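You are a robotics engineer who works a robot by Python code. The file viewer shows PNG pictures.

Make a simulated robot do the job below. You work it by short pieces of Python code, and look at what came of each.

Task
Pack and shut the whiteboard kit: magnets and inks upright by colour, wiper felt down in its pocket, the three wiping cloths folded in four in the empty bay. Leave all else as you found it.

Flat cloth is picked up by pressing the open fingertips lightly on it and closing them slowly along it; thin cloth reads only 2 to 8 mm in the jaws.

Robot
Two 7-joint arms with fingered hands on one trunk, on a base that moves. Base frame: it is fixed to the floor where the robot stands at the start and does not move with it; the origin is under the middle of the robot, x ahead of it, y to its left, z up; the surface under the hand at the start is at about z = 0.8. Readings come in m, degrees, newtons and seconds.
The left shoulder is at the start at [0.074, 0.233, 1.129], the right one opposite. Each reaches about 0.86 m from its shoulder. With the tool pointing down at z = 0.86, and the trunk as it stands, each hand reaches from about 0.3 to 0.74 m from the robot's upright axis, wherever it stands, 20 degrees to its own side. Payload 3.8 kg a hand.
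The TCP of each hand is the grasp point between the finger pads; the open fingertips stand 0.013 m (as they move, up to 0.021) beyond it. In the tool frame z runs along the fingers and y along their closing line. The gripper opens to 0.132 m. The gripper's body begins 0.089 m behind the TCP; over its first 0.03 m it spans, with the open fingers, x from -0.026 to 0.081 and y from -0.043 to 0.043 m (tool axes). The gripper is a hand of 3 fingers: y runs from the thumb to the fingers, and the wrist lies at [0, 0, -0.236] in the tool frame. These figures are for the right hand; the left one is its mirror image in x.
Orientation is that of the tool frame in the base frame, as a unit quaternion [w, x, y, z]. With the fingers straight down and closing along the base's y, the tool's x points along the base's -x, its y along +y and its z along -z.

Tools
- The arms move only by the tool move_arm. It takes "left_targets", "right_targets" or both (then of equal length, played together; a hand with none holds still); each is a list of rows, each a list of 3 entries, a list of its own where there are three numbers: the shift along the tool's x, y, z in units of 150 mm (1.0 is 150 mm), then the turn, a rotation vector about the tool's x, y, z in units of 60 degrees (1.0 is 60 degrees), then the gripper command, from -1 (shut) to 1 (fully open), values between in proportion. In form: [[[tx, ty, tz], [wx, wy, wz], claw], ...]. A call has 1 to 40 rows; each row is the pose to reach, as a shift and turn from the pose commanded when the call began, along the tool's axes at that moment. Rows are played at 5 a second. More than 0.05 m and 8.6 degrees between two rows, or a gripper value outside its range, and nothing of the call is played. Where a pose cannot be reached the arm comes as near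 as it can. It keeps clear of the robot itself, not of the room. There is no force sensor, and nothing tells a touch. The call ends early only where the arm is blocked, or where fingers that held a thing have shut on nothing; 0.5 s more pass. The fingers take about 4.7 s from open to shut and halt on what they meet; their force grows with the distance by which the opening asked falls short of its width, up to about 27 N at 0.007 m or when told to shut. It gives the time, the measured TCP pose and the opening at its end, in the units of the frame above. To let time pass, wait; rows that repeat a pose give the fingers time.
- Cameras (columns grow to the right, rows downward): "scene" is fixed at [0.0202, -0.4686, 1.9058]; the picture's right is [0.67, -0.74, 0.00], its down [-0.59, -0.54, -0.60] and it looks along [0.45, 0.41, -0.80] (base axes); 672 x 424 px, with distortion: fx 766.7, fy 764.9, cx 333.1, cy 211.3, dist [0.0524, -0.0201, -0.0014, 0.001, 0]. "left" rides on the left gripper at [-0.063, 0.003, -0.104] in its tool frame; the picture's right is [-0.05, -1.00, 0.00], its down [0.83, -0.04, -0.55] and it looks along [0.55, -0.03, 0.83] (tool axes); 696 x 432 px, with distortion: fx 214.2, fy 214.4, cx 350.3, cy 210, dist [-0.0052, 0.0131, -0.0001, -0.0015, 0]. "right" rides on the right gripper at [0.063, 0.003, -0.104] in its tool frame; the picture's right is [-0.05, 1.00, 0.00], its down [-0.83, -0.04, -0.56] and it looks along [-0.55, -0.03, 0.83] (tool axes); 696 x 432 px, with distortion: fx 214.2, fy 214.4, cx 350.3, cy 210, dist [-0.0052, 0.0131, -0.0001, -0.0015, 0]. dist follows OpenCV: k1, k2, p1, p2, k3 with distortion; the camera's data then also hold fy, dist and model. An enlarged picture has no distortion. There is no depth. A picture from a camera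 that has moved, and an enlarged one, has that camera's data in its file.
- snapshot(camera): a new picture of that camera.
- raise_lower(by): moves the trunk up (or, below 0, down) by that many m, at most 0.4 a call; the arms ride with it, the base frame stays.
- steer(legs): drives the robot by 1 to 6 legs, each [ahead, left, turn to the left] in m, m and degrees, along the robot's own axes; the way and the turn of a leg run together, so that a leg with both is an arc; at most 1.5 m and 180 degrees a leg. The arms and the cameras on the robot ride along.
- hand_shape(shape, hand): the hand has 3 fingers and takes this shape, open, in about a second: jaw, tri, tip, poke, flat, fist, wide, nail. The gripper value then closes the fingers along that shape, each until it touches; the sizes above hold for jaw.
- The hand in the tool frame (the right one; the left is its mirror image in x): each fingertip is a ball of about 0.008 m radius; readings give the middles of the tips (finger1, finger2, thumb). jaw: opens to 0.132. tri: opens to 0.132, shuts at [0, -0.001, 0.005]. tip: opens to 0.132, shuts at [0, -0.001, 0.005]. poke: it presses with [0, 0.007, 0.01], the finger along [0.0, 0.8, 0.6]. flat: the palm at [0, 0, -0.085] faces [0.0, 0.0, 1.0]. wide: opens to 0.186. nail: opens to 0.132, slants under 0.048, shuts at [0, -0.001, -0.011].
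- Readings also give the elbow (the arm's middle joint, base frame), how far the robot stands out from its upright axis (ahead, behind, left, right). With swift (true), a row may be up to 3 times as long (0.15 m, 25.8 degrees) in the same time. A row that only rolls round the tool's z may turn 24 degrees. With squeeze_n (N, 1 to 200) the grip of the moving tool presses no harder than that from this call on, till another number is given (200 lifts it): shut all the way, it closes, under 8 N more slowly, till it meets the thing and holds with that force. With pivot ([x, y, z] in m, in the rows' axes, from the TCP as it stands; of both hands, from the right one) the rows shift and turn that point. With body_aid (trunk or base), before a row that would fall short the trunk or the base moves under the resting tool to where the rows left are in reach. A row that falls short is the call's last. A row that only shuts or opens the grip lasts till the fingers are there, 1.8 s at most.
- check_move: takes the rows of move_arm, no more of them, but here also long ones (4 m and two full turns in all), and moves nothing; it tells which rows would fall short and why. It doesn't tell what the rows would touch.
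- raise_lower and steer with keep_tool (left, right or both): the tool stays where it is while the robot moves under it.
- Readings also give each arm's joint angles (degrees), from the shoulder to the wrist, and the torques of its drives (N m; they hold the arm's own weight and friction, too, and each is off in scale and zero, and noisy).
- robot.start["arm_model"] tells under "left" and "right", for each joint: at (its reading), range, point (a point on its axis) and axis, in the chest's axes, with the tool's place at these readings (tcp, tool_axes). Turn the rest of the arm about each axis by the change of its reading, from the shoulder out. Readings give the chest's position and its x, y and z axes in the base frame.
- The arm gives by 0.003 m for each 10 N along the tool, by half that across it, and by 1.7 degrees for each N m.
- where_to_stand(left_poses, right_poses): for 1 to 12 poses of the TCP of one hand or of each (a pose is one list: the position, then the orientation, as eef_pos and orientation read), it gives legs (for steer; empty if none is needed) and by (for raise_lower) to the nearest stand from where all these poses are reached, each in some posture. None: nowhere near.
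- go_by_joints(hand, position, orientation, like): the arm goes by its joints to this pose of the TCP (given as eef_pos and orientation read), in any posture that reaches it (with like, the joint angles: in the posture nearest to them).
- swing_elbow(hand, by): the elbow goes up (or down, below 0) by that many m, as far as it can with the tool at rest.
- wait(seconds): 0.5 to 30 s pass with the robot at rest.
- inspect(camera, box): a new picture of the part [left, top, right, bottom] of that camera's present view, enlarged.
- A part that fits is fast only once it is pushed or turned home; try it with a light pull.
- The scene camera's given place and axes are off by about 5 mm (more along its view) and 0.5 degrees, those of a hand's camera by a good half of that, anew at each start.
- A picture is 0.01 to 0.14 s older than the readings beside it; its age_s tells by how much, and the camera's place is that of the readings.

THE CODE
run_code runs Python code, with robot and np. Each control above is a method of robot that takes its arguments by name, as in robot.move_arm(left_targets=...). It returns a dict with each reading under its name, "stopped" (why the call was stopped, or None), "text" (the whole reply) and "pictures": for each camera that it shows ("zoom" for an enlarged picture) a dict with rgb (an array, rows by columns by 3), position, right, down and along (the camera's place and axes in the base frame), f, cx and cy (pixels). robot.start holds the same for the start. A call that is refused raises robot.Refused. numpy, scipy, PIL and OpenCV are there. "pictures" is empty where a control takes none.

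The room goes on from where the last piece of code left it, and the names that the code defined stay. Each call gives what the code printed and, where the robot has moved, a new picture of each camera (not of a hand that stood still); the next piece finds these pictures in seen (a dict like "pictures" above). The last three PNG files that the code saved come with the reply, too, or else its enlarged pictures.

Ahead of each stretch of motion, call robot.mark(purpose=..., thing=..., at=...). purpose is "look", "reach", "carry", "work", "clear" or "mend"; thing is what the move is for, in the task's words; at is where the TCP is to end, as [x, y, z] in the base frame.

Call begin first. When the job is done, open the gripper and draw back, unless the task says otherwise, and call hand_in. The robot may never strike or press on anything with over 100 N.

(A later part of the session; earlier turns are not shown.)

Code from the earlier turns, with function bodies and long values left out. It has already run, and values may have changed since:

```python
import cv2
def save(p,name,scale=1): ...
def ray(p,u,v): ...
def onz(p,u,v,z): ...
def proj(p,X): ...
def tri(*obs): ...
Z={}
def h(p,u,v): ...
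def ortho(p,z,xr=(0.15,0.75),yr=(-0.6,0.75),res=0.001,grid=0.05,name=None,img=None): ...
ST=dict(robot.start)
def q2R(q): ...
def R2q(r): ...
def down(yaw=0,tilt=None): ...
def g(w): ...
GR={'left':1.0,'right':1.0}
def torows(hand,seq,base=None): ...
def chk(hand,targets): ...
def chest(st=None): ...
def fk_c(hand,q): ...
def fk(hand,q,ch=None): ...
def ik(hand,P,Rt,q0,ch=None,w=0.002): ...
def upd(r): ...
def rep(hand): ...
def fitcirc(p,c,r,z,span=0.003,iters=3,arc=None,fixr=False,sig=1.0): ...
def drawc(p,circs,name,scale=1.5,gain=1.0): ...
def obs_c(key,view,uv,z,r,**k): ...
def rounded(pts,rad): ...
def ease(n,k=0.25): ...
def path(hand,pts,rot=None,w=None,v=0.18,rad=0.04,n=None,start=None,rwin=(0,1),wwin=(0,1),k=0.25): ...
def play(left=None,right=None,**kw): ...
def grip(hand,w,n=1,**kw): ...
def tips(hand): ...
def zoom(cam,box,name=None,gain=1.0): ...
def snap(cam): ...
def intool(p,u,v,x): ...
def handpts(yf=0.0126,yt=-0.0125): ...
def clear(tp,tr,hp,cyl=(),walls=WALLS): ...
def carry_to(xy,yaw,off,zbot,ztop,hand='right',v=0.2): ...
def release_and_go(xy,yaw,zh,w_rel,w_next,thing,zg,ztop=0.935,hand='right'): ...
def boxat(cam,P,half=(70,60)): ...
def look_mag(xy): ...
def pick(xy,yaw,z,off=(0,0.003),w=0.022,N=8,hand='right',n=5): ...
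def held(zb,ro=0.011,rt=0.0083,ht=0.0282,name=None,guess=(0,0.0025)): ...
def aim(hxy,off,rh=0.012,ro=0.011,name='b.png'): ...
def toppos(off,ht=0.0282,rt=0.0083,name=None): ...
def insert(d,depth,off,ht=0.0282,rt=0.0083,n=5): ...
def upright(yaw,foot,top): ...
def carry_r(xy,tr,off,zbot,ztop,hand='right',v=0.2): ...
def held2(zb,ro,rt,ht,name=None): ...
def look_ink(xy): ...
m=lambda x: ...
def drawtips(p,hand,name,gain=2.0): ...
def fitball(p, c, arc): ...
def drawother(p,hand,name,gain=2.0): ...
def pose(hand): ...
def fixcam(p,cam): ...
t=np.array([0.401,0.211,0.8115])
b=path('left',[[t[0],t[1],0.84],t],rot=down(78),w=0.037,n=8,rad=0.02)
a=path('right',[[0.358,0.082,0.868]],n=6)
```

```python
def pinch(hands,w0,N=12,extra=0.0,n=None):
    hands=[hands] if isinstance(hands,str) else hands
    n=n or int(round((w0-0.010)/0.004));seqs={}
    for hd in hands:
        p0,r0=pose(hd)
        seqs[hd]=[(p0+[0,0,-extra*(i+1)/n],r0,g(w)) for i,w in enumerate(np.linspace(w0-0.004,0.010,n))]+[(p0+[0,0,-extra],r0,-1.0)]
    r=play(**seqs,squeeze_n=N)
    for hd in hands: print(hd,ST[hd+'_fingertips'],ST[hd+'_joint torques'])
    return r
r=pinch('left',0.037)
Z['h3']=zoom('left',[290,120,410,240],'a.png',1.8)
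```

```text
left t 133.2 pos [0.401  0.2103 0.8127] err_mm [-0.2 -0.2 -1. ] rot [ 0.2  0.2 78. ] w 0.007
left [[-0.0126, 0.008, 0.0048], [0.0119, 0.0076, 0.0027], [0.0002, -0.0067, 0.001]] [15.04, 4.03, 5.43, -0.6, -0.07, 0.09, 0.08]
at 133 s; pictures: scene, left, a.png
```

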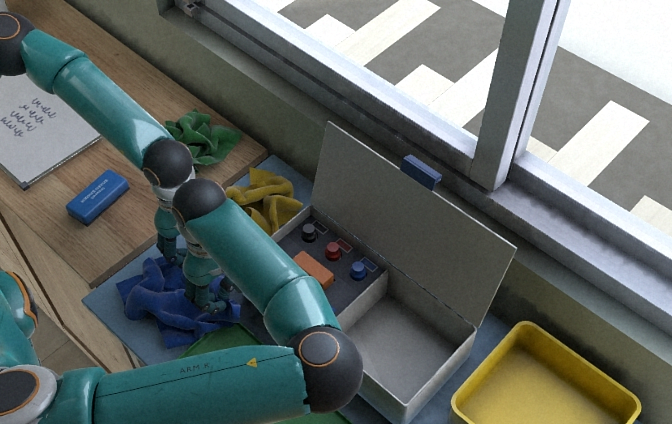

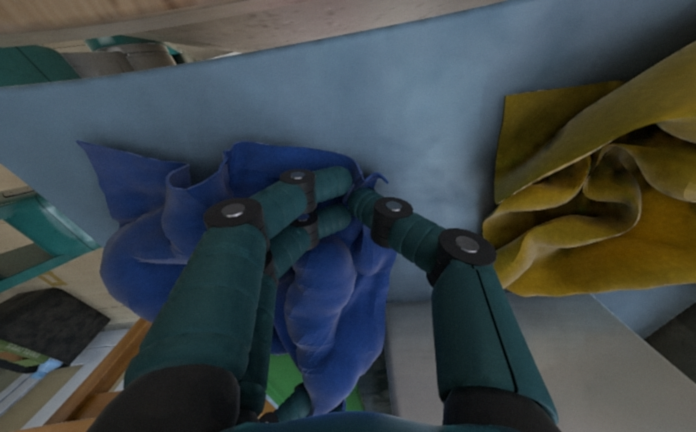

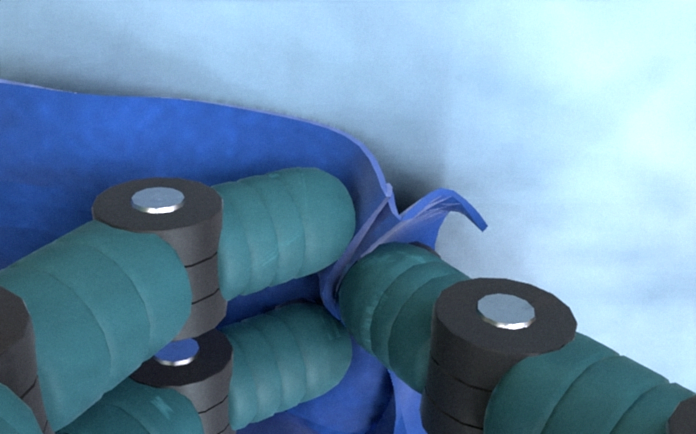

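```python
robot.mark(purpose='work',thing='blue wiping cloth',at=[0.31,0.24,1.08])
pl_,_=pose('left');pr_,_=pose('right')
b=path('left',[pl_+[-0.01,0.01,0.07],[0.31,0.322,1.08]],rot=down(90),n=14,rad=0.05)
a=path('right',[[0.31,0.158,1.08]],n=14)
r=play(left=b,right=a)
Z['i1s']=zoom('scene',[60,130,300,360],'a.png',1.8)
```

```text
left t 136.6 pos [0.3087 0.3224 1.079 ] err_mm [-1.3  0.4 -1. ] rot [-0.  -0.4 90. ] w 0.0027
right t 136.6 pos [0.3093 0.158  1.0801] err_mm [-0.7  0.   0.1] rot [-0.3 -0.1 89.6] w 0.0042
at 137 s; pictures: scene, right, left, a.png
```

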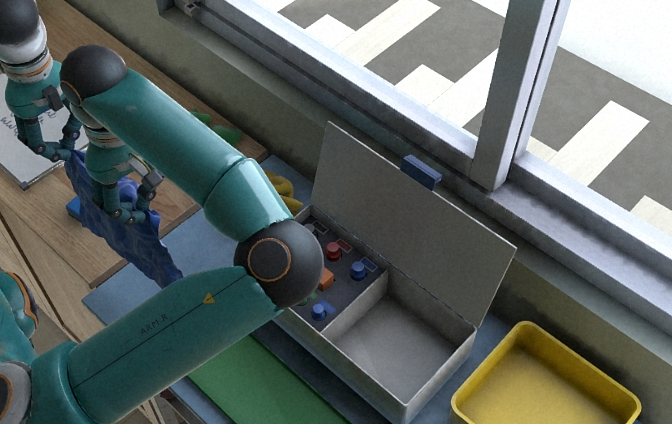

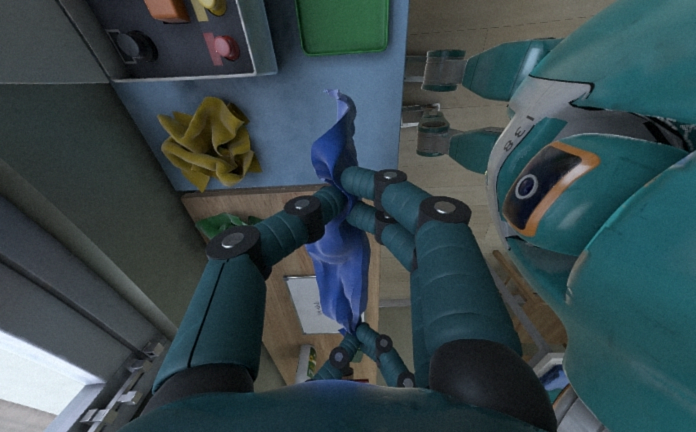

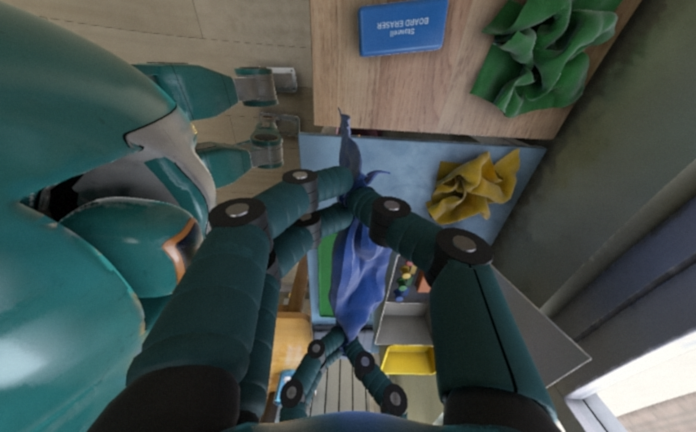

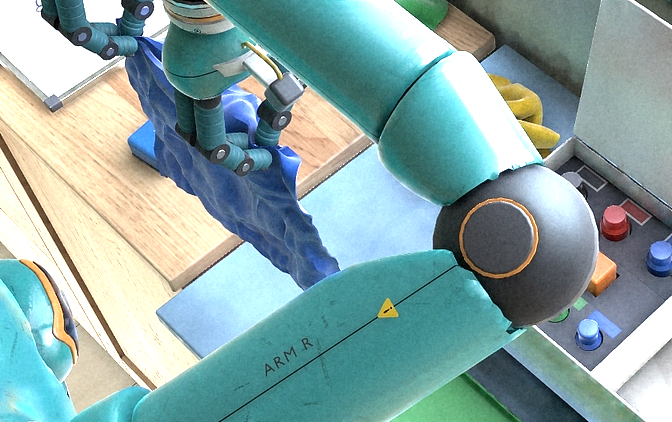

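```python
def planeview(p,o,eu,ev,ur,vr,res=0.0006,grid=0.02,name=None,gain=1.8):
    us=np.arange(ur[1],ur[0],-res);vs=np.arange(vr[1],vr[0],-res);U,V=np.meshgrid(us,vs)
    X=np.array(o)+U.reshape(-1,1)*np.array(eu)+V.reshape(-1,1)*np.array(ev)
    uv=np.concatenate([proj(p,X[i:i+200000]) for i in range(0,len(X),200000)])
    im=cv2.remap(np.clip(p['rgb']*gain,0,255).astype(np.uint8),uv[:,0].reshape(U.shape).astype(np.float32),uv[:,1].reshape(U.shape).astype(np.float32),cv2.INTER_CUBIC)
    ov=im.copy()
    for a in np.arange(np.ceil(ur[0]/grid)*grid,ur[1],grid):
        c_=int((ur[1]-a)/res);cv2.line(ov,(c_,0),(c_,im.shape[0]),(255,255,255),1);cv2.putText(im,'%.2f'%a,(c_,12),0,0.33,(255,255,0),1)
    for a in np.arange(np.ceil(vr[0]/grid)*grid,vr[1],grid):
        r_=int((vr[1]-a)/res);cv2.line(ov,(0,r_),(im.shape[1],r_),(255,255,255),1);cv2.putText(im,'%.2f'%a,(2,r_),0,0.35,(255,255,0),1)
    im=cv2.addWeighted(ov,0.25,im,0.75,0)
    if name: save(im,name)
    return im
_=planeview(Z['i1s'],[0.31,0,0],[0,1,0],[0,0,1],(0.06,0.42),(0.80,1.12),name='a.png',res=0.0005)
Z['i1r']=zoom('right',[280,70,420,350],'b.png',1.8);Z['i1l']=zoom('left',[290,95,430,360],'c.png',1.8)
```

```text
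at 139 s; pictures: a.png, b.png, c.png
```

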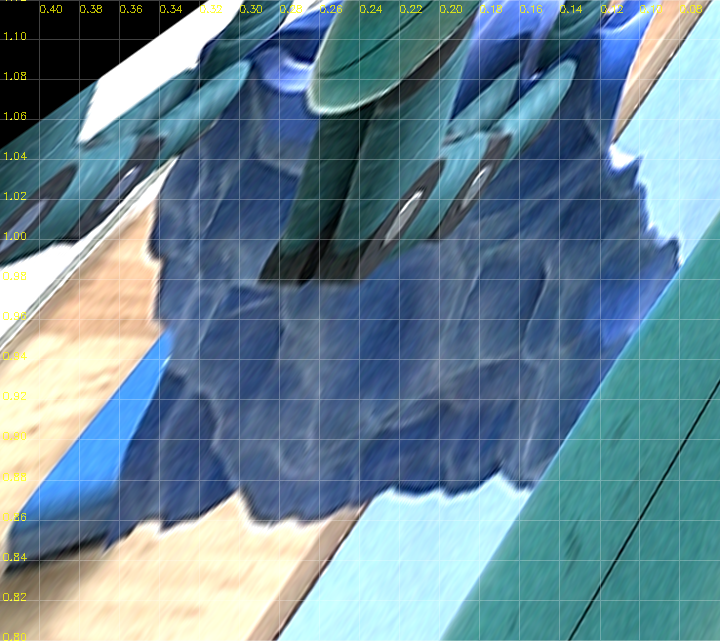

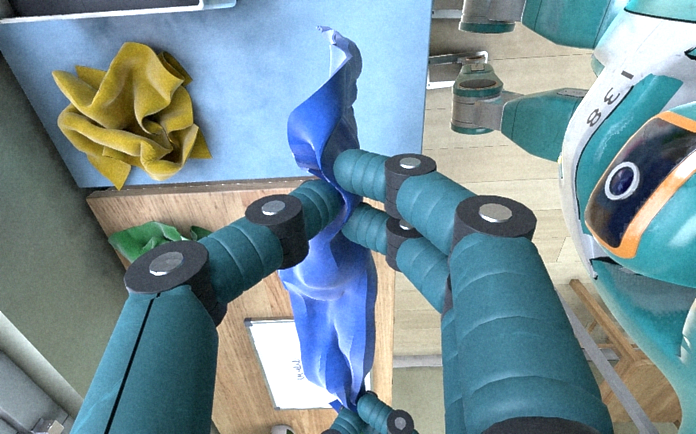

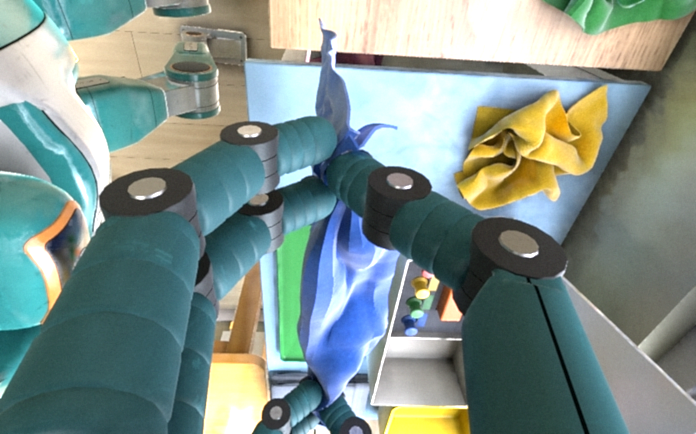

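```python
sr=zoom('right',[315,75,375,135],'a.png',1.8);sl=zoom('left',[315,95,375,155],'b.png',1.8);ss=zoom('scene',[65,150,205,300],'c.png',2.2)
def onx(p,u,v,x):
    o,d=ray(p,u,v);return o+d*(x-o[0])/d[0]
for z in(0.85,0.86,0.87,0.88): print(z,onz(Z['i1r'],319,27,z),onz(Z['i1l'],322,20,z))
print(tri((Z['i1l'],322,20),(Z['i1s'],*proj(Z['i1s'],[0.31,0.366,0.846])[0])))
print(ST['time'])
```

```text
0.85 [0.3289 0.1149 0.85  ] [0.3022 0.3363 0.85  ]
0.86 [0.328  0.1143 0.86  ] [0.3023 0.3377 0.86  ]
0.87 [0.3272 0.1137 0.87  ] [0.3024 0.3392 0.87  ]
0.88 [0.3263 0.113  0.88  ] [0.3025 0.3406 0.88  ]
(array([0.3019, 0.3405, 0.8782]), [0.0005, 0.0005])
136.6
at 139 s; pictures: a.png, b.png, c.png
```

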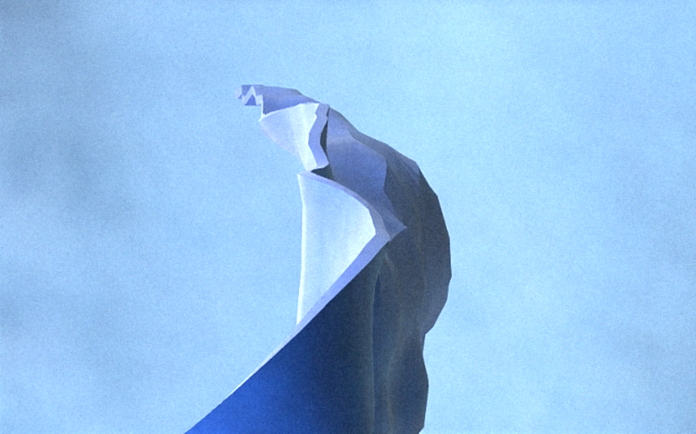

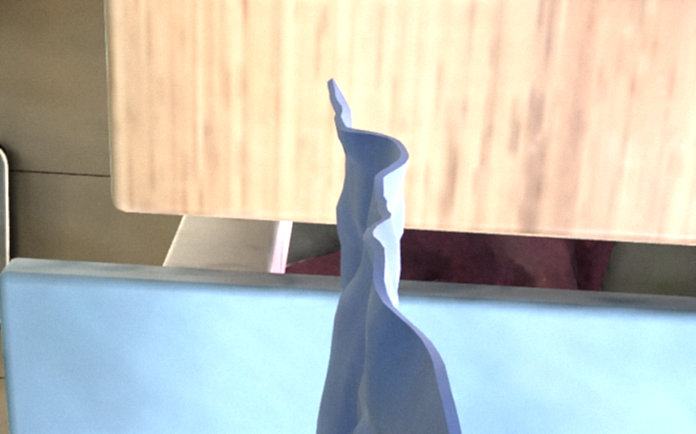

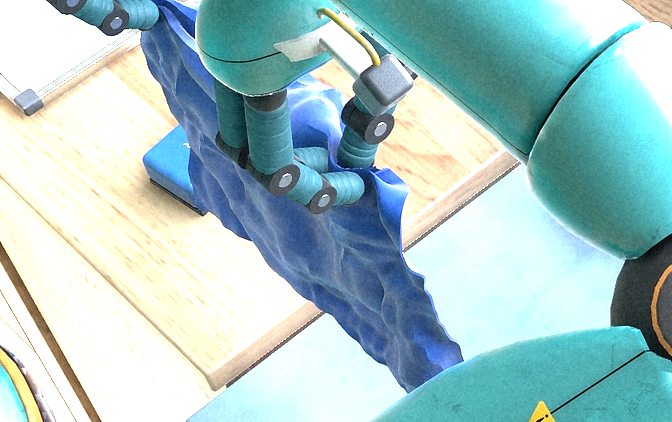

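```python
def both(ptsL,ptsR,n,**k):
    kl={a:b for a,b in k.items() if a not in('rotL','rotR','wL','wR')}
    return play(left=path('left',ptsL,rot=k.get('rotL'),w=k.get('wL'),n=n,**kl),right=path('right',ptsR,rot=k.get('rotR'),w=k.get('wR'),n=n,**kl))
def xz(pts,y): return [[x,y,z] for x,z in pts]
robot.mark(purpose='work',thing='blue wiping cloth',at=[0.28,0.245,0.87])
W=[(0.43,1.06),(0.445,1.025),(0.42,0.995),(0.275,0.870)]
r=both(xz(W,0.336),xz(W,0.156),n=26,rad=0.02,k=0.15)
Z['j1r']=zoom('right',[130,100,430,330],'a.png',1.8);Z['j1l']=zoom('left',[270,100,570,330],'b.png',1.8);Z['j1s']=zoom('scene',[60,170,260,340],'c.png',2.0)
```

```text
left t 144.1 pos [0.2754 0.3343 0.8705] err_mm [ 0.4 -1.7  0.5] rot [-0.8 -0.3 89.8] w 0.0025
right t 144.1 pos [0.2742 0.1563 0.8699] err_mm [-0.8  0.3 -0.1] rot [-0.4 -0.1 89.8] w 0.0042
at 144 s; pictures: scene, right, left, a.png, b.png, c.png
```

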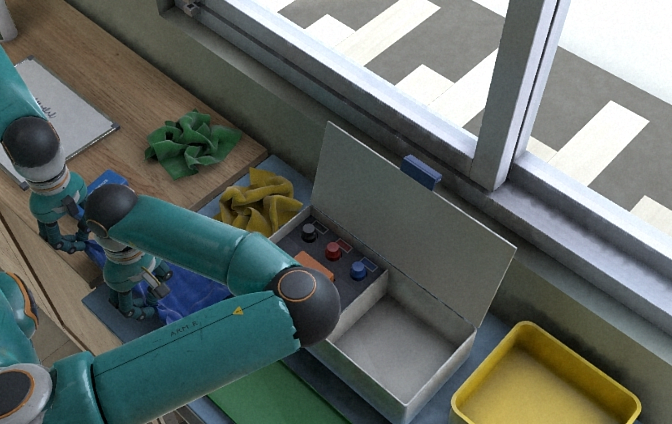

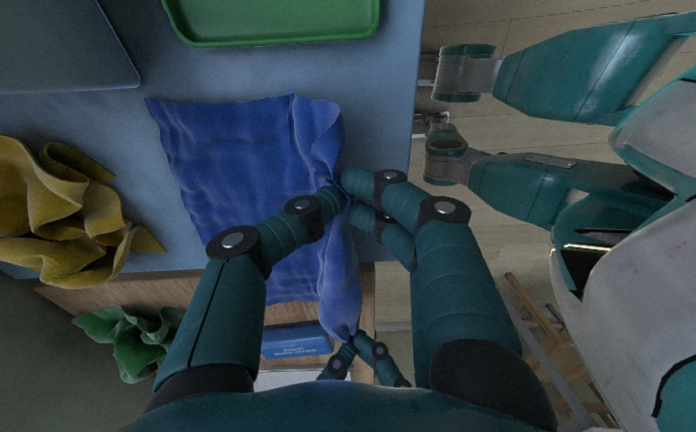

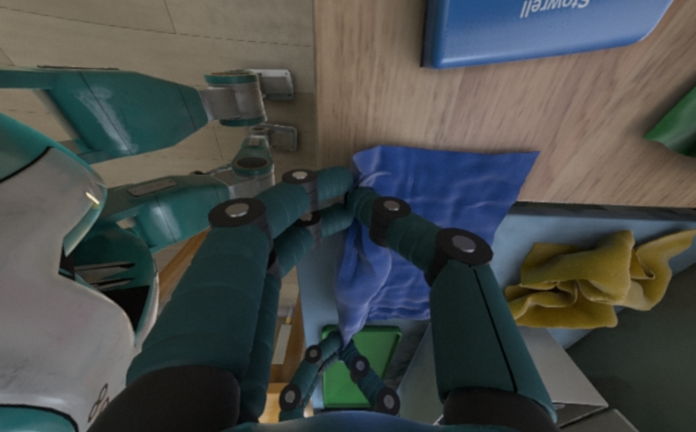

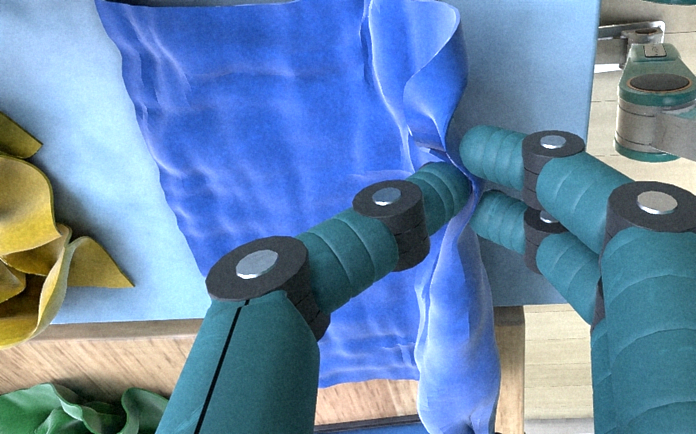

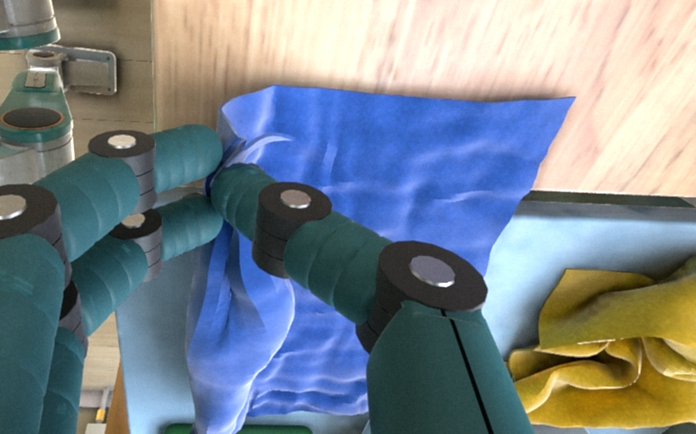

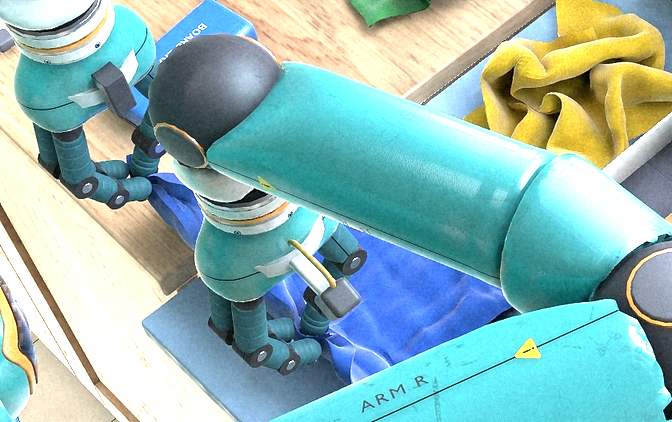

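```python
def orth(p,z=0.803,name='a.png',xr=(0.22,0.48),yr=(0.07,0.42),res=0.0004,gain=1.8):
    return ortho(p,z,xr=xr,yr=yr,res=res,grid=0.02,img=np.clip(p['rgb']*gain,0,255).astype(np.uint8),name=name)
pr=zoom('right',[130,80,400,330]);pl=zoom('left',[300,130,560,340])
_=orth(pr,name='a.png');_=orth(pl,name='b.png')
```

```text
at 144 s; pictures: a.png, b.png
```

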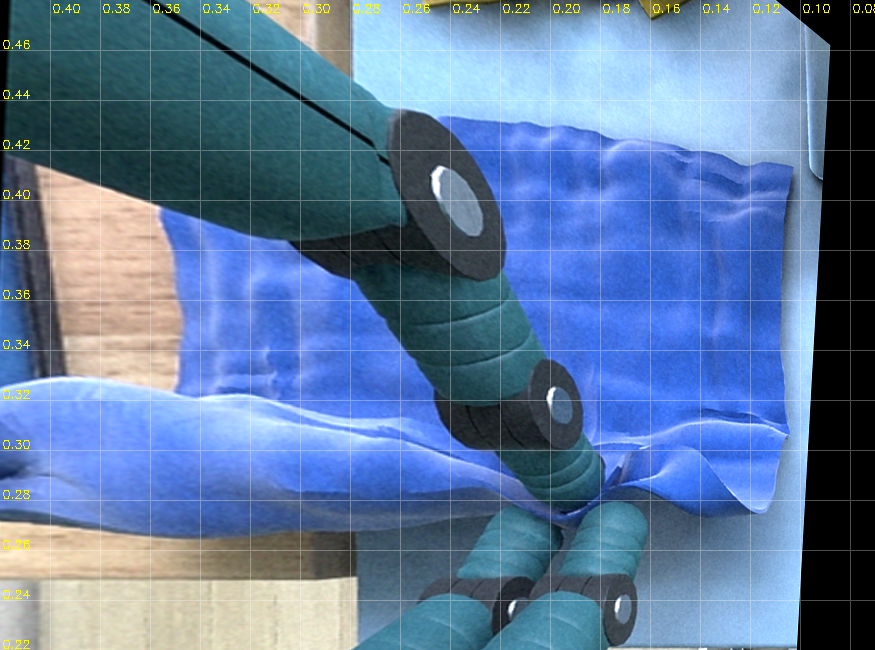

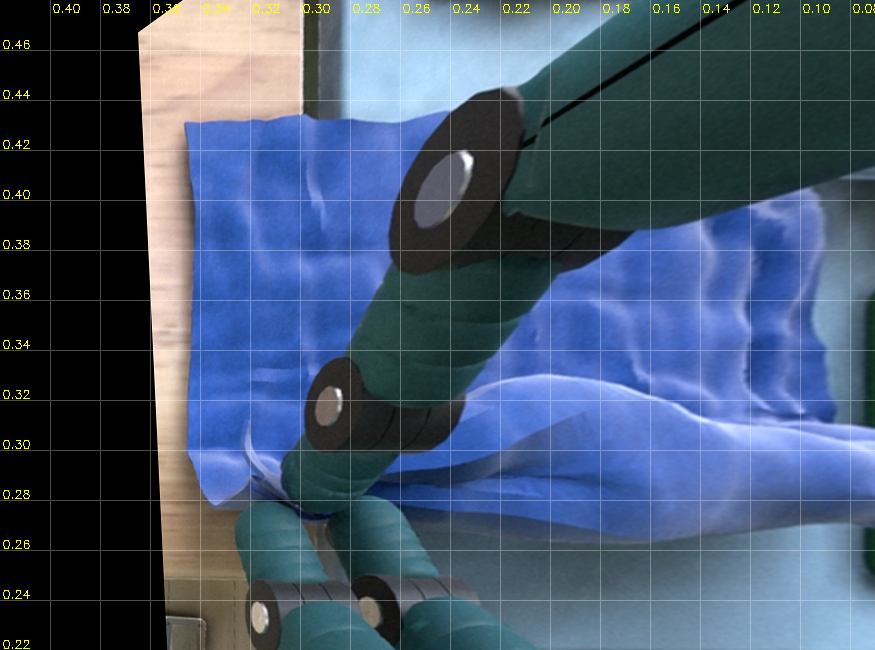

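```python
robot.mark(purpose='work',thing='blue wiping cloth',at=[0.37,0.233,0.817])
WR=[[0.32,0.147,0.875],[0.375,0.139,0.845],[0.365,0.139,0.819]]
WL=[[0.325,0.331,0.875],[0.385,0.327,0.845],[0.375,0.327,0.819]]
r=both(WL,WR,n=13,rad=0.025)
pr=zoom('right',[200,110,480,330],'a.png',1.8);pl=zoom('left',[230,110,510,330],'b.png',1.8)
```

```text
left t 147.2 pos [0.3746 0.327  0.8187] err_mm [-0.4  0.  -0.3] rot [-0.8  0.  89.8] w 0.0021
right t 147.2 pos [0.3651 0.14   0.8191] err_mm [0.1 1.  0.1] rot [-0.1 -0.1 89.9] w 0.0041
at 147 s; pictures: scene, right, left, a.png, b.png
```

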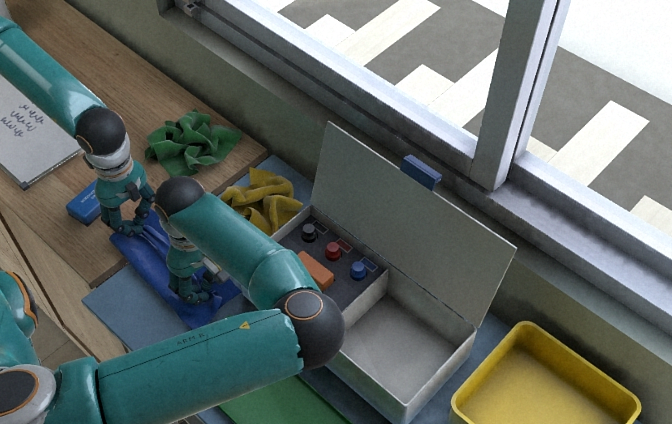

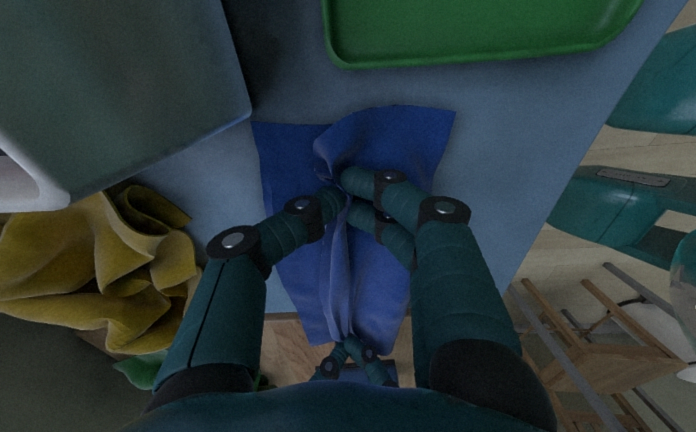

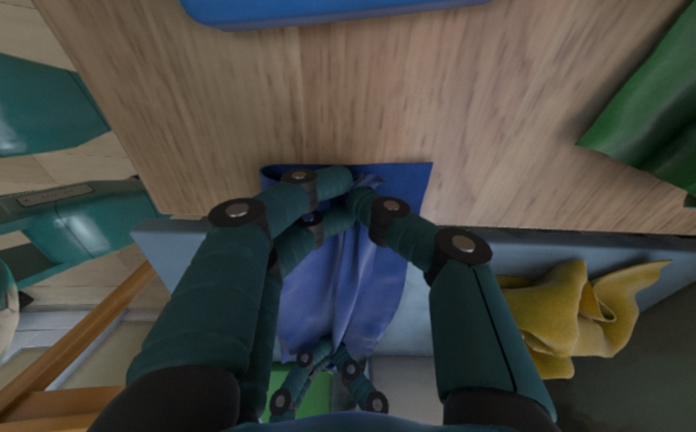

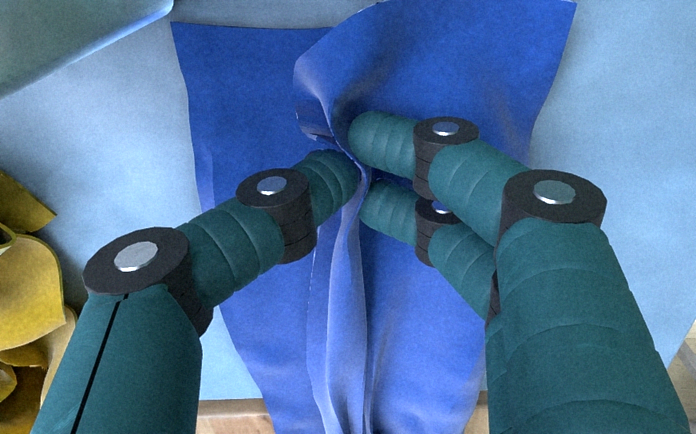

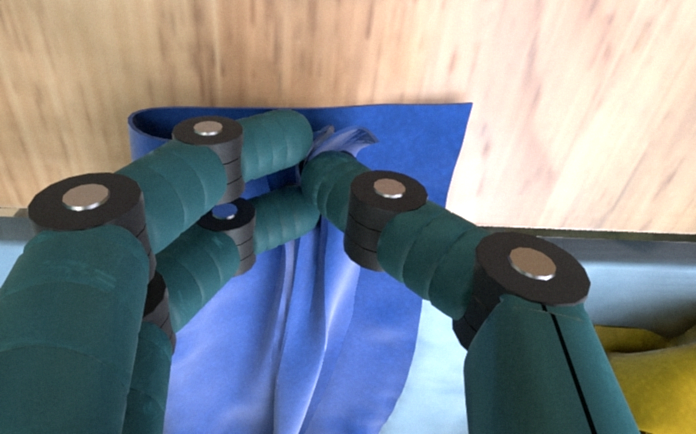

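```python
def unpleat(hands,w1=0.042,zc=0.8140,dz=0.001,keep='fingers',n=8):
    seqs={}
    for hd in hands:
        p0,r0=pose(hd);yv=r0.apply([0,1,0]);sg={'fingers':-1,'thumb':1,None:0}[keep];s=[(np.array([p0[0],p0[1],zc]),r0,GR[hd])]
        for f_ in np.linspace(0,1,n+1)[1:]:
            w=0.008+(w1-0.008)*f_
            s.append((np.array([p0[0],p0[1],zc+dz*f_])+sg*yv*(w1/2)*f_,r0,g(w)))
        seqs[hd]=s
    r=play(**seqs)
    for hd in hands: print(hd,ST[hd+'_fingertips'],ST[hd+'_joint torques'])
    return r
r=unpleat(['left','right'])
pr=zoom('right',[200,110,480,330],'a.png',1.8);pl=zoom('left',[230,110,510,330],'b.png',1.8)
```

```text
left t 149.5 pos [0.3952 0.3282 0.8146] err_mm [-0.4  1.3 -0.6] rot [ 0.   0.  89.8] w 0.0459
right t 149.5 pos [0.3861 0.138  0.8145] err_mm [ 0.  -2.  -0.6] rot [-0.3  0.1 89.8] w 0.0397
left [[-0.0124, 0.0301, 0.0042], [0.0122, 0.0364, 0.0054], [0.0004, -0.0297, 0.0031]] [13.1, 3.86, 5.24, -0.16, -0.18, 0.12, 0.04]
right [[0.0123, 0.0287, 0.0045], [-0.0122, 0.0291, 0.0051], [0.0007, -0.0256, 0.0035]] [15.21, 4.69, 5.59, 1.06, 0.08, 0.02, -0.05]
at 150 s; pictures: scene, right, left, a.png, b.png
```

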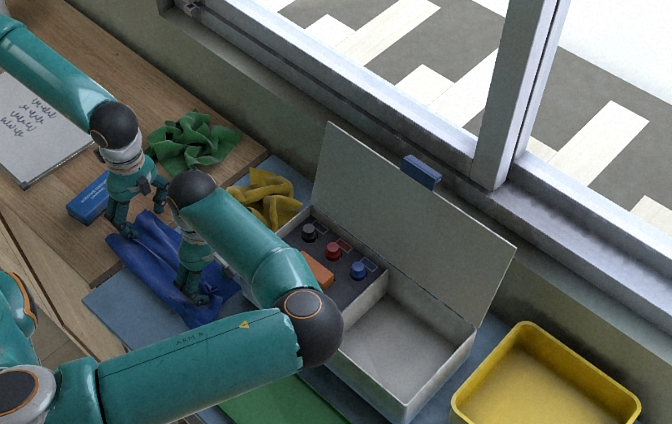

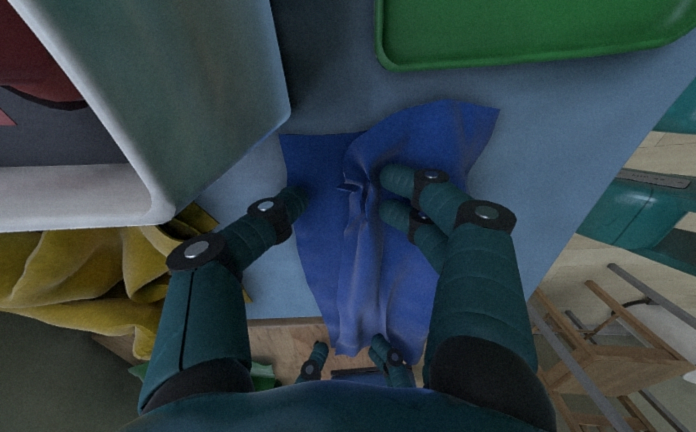

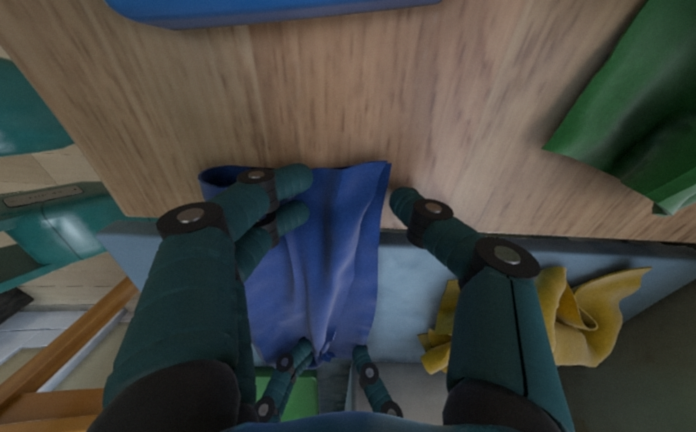

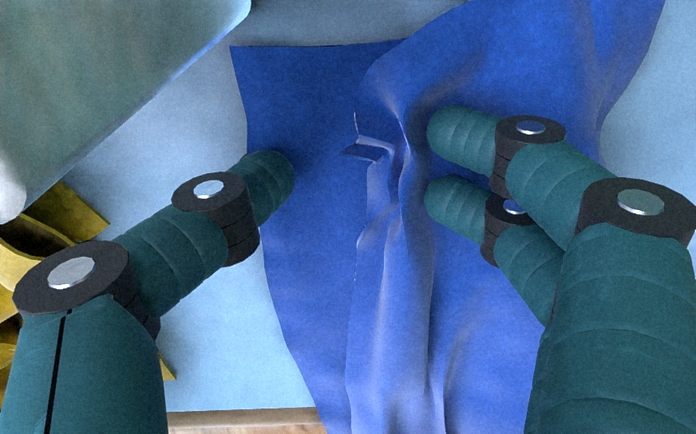

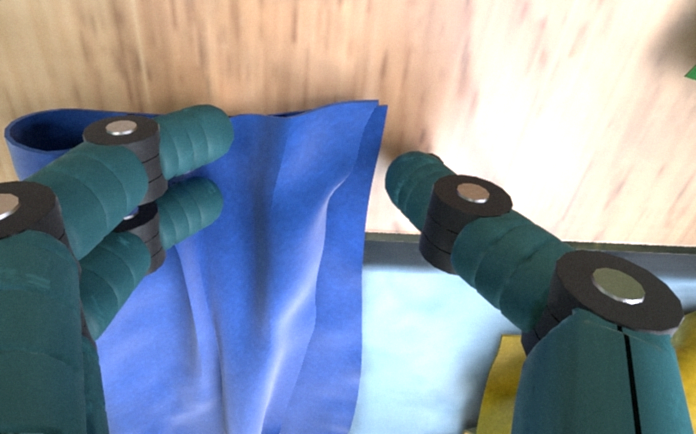

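```python
pr=zoom('right',[300,130,400,250],'a.png',2.2);pl=zoom('left',[285,310,385,385],'b.png',2.2)
pr2=zoom('right',[260,90,510,360]);_=orth(pr2,z=0.806,name='c.png',gain=2.2)
```

```text
at 150 s; pictures: a.png, b.png, c.png
```

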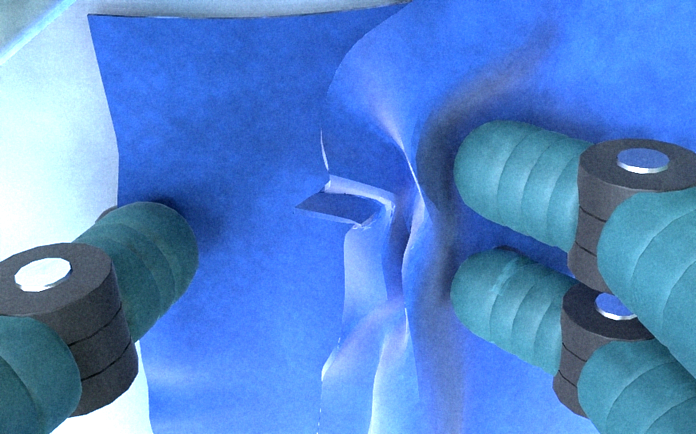

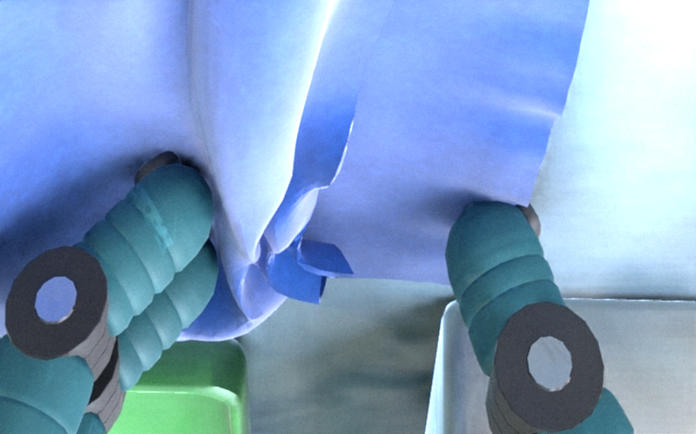

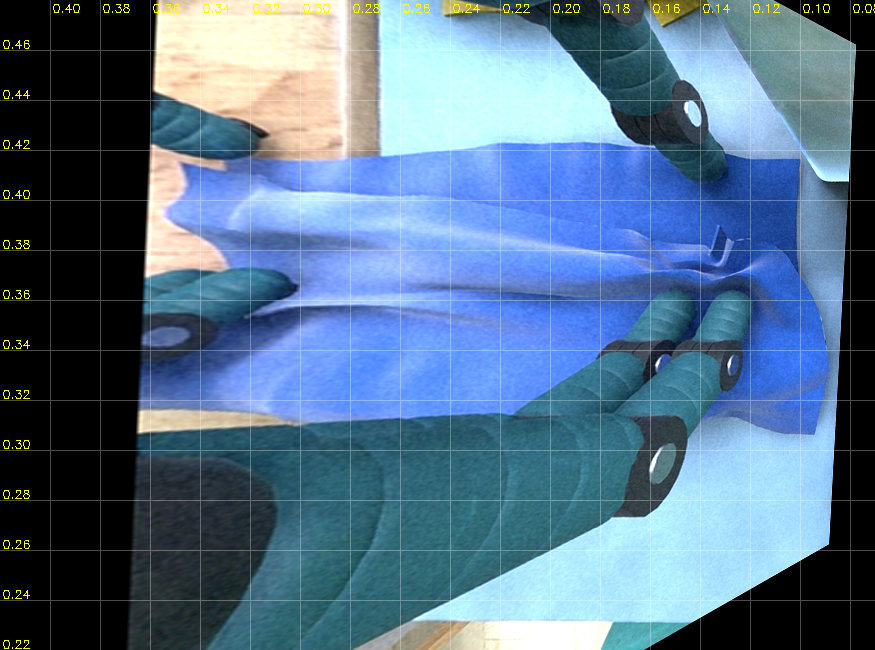

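```python
robot.mark(purpose='mend',thing='blue wiping cloth',at=[0.385,0.15,0.813])
tr=down(90,tilt=[0,3,0])
print(tr.apply([0,-0.02,0]))
seq=path('right',[[0.380,0.144,0.832],[0.3625,0.150,0.832],[0.3625,0.150,0.8135]],rot=tr,w=0.015,n=9,rad=0.008,wwin=(0.1,0.7))
r=play(right=seq);print(ST['right_fingertips'],ST['right_joint torques'],tips('right'))
pr=zoom('right',[300,130,400,250],'a.png',2.2);pl=zoom('left',[275,300,385,385],'b.png',2.2)
```

```text
[ 0.02  -0.    -0.001]
right t 152.6 pos [0.3626 0.1505 0.8129] err_mm [ 0.1  0.5 -0.6] rot [ 2.3  2.2 89.9] w 0.0147
[[0.0115, 0.011, 0.0047], [-0.0124, 0.0122, 0.0028], [-0.0001, -0.01, 0.0005]] [15.0, 4.46, 5.42, 1.06, -0.03, 0.05, -0.02] [[0.3514 0.139  0.8087]
 [0.3503 0.1629 0.8107]
 [0.3726 0.1506 0.8119]]
at 153 s; pictures: scene, right, a.png, b.png
```

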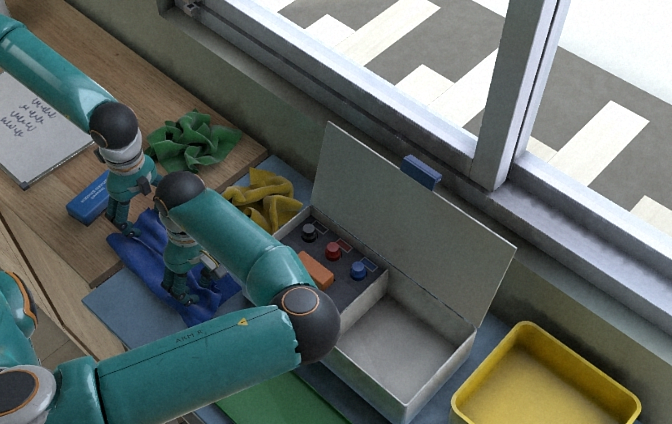

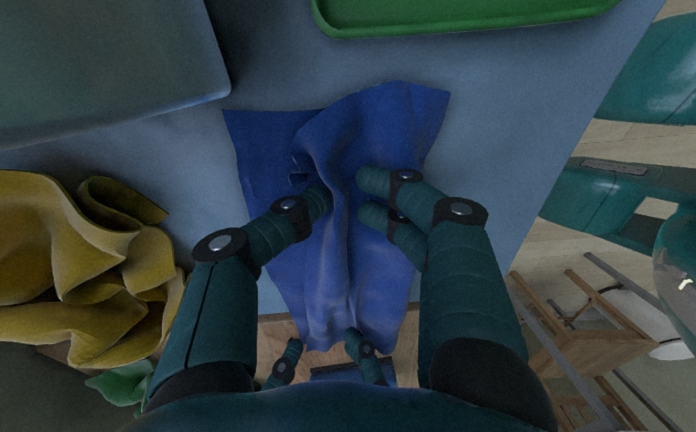

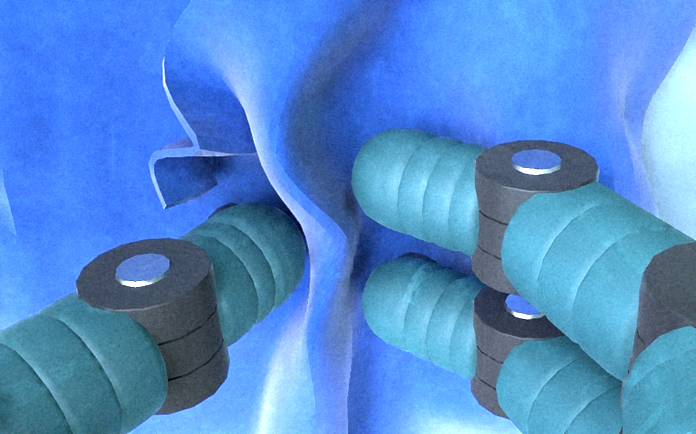

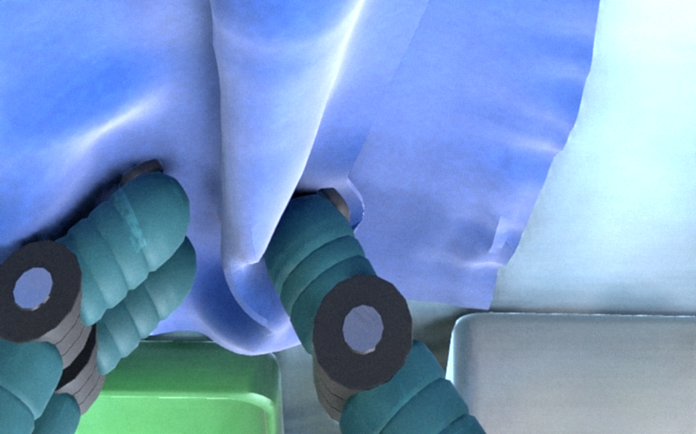

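```python
p0,r0=pose('right');s_=[(p0+[0,0,-0.003],r0,GR['right'])]
for f_ in np.linspace(0,1,9)[1:]:
    s_.append((p0+[0.017*f_,0,-0.003+0.001*f_],r0,g(0.015+0.029*f_)))
r=play(right=s_);print(ST['right_fingertips'],ST['right_joint torques'],tips('right'))
pr=zoom('right',[260,110,420,270],'a.png',2.2);pl=zoom('left',[275,300,385,385],'b.png',2.2)
```

```text
right t 155.4 pos [0.381  0.1513 0.8149] err_mm [1.4 0.8 4. ] rot [ 1.7  1.4 89.8] w 0.0407
[[0.0126, 0.0227, 0.0037], [-0.012, 0.023, 0.0044], [-0.0003, -0.0305, 0.0029]] [12.18, 3.04, 3.71, 0.98, 0.66, 0.07, -0.08] [[0.3582 0.1388 0.8119]
 [0.3579 0.1634 0.8113]
 [0.4114 0.1515 0.811 ]]
at 156 s; pictures: scene, right, a.png, b.png
```

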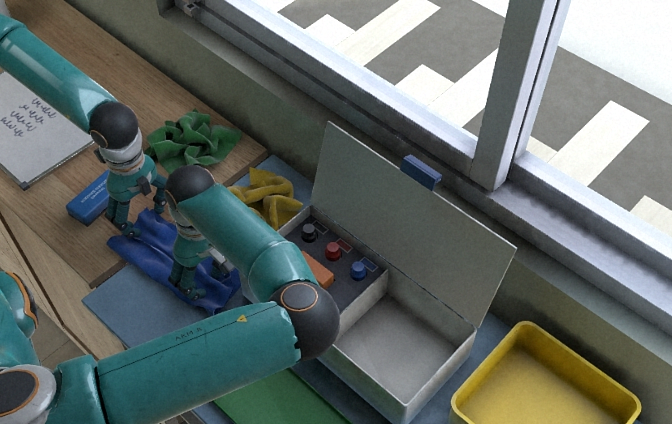

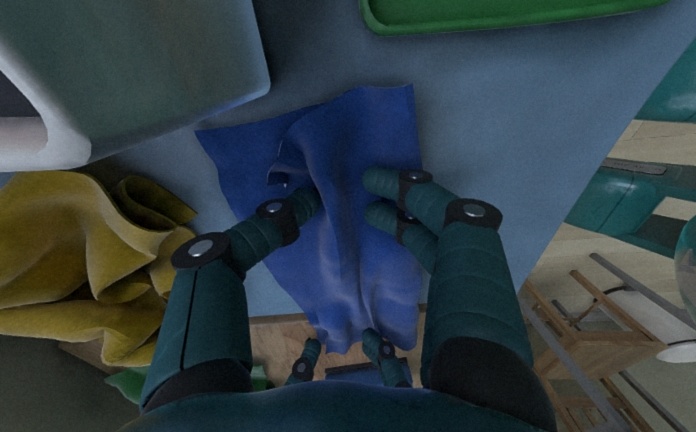

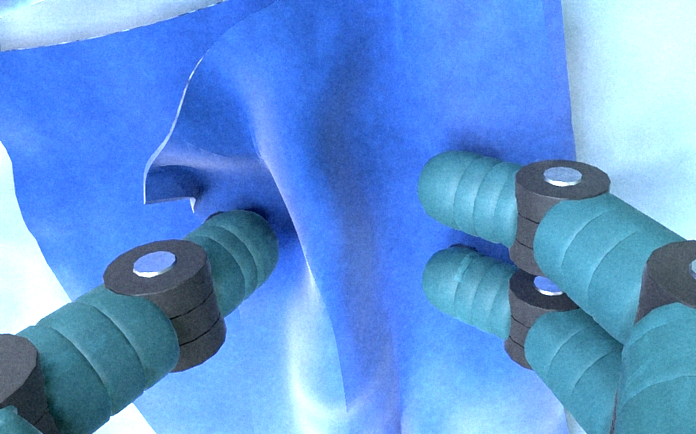

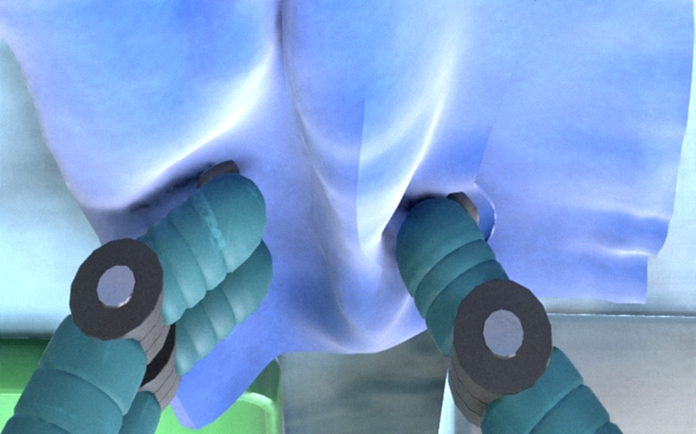

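```python
robot.mark(purpose='mend',thing='blue wiping cloth',at=[0.42,0.135,0.85])
pl_,_=pose('left');pr_,_=pose('right')
r=both([pl_+[0,0,0.03],[0.39,0.33,0.90]],[pr_+[0,0,0.03],[0.405,0.140,0.865]],n=8,rotR=down(90),wR=0.025,rad=0.015)
pr=zoom('right',[250,90,490,320]);pl=zoom('left',[230,130,470,340]);ps=zoom('scene',[90,190,280,350],'c.png',2.0)
_=orth(pr,z=0.806,name='a.png',gain=2.2);_=orth(pl,z=0.806,name='b.png',gain=2.0)
```

```text
left t 157.8 pos [0.3897 0.3306 0.8994] err_mm [-0.3  0.6 -0.6] rot [-0.1 -0.3 89.8] w 0.0423
right t 157.8 pos [0.4048 0.1394 0.861 ] err_mm [-0.2 -0.6 -4. ] rot [ 0.9  0.9 90.3] w 0.0241
at 158 s; pictures: scene, right, left, c.png, a.png, b.png
```

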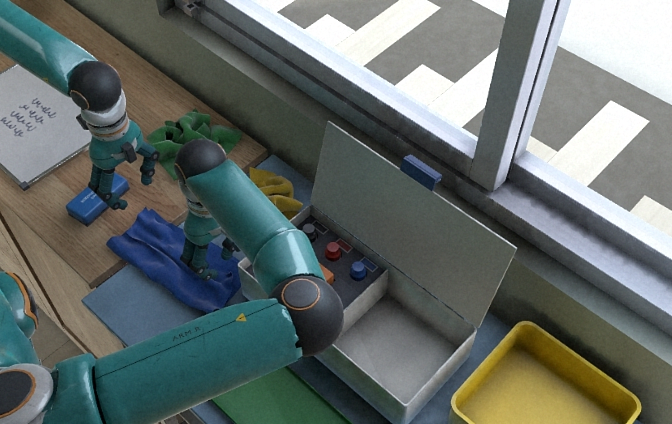

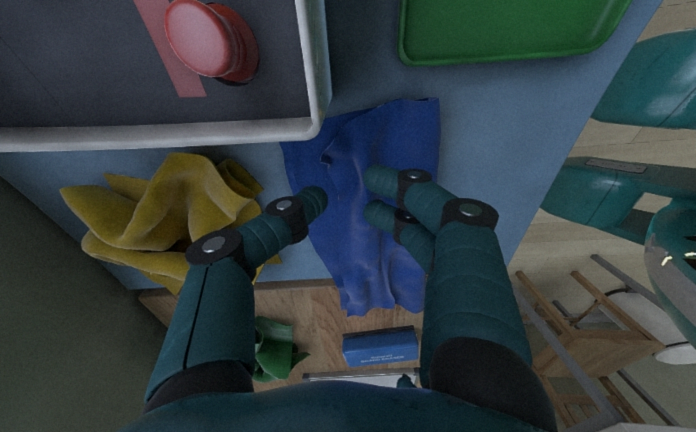

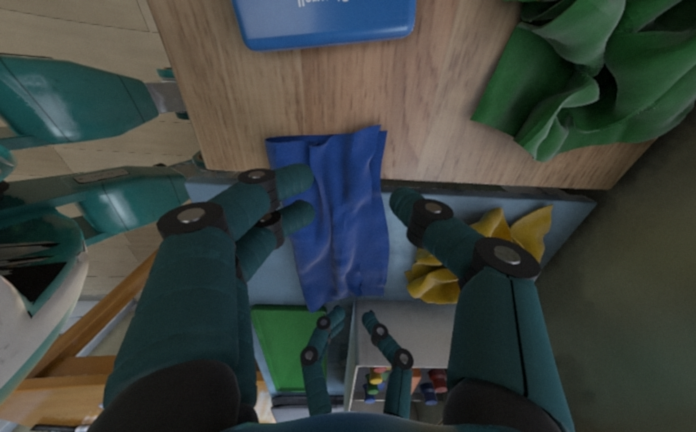

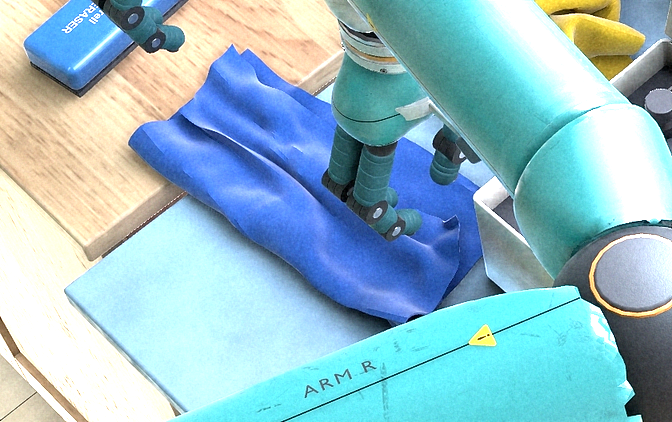

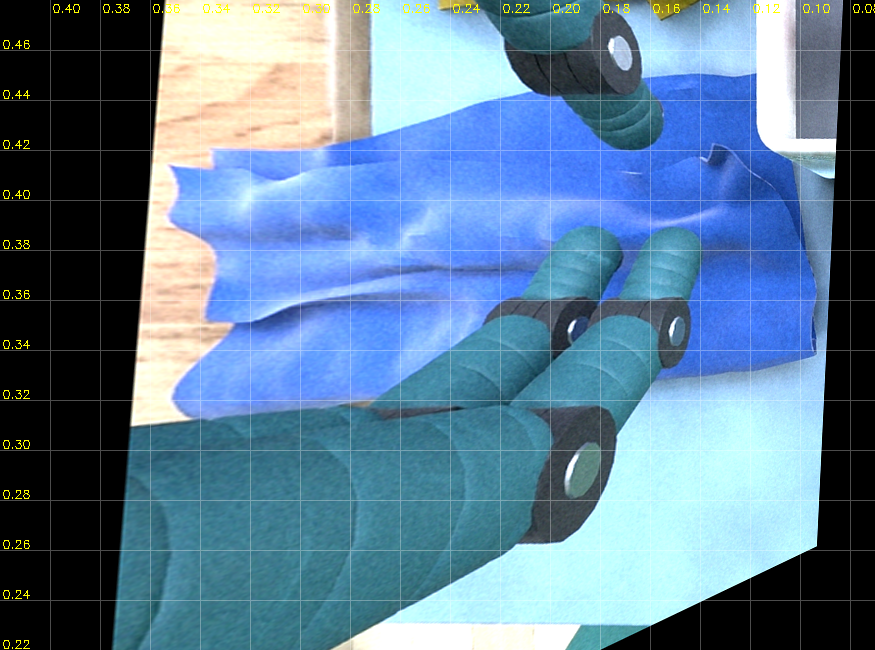

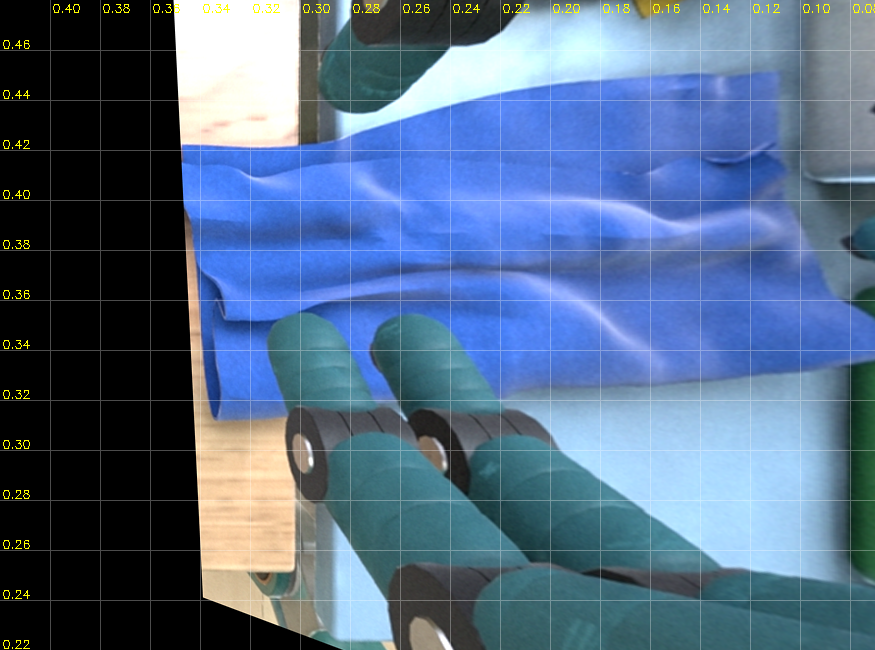

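```python
pr=zoom('right',[295,110,385,200],'a.png',2.5);pl=zoom('left',[320,260,400,320],'b.png',2.2);ps=zoom('scene',[190,245,250,315],'c.png',2.2)
```

```text
at 158 s; pictures: a.png, b.png, c.png
```

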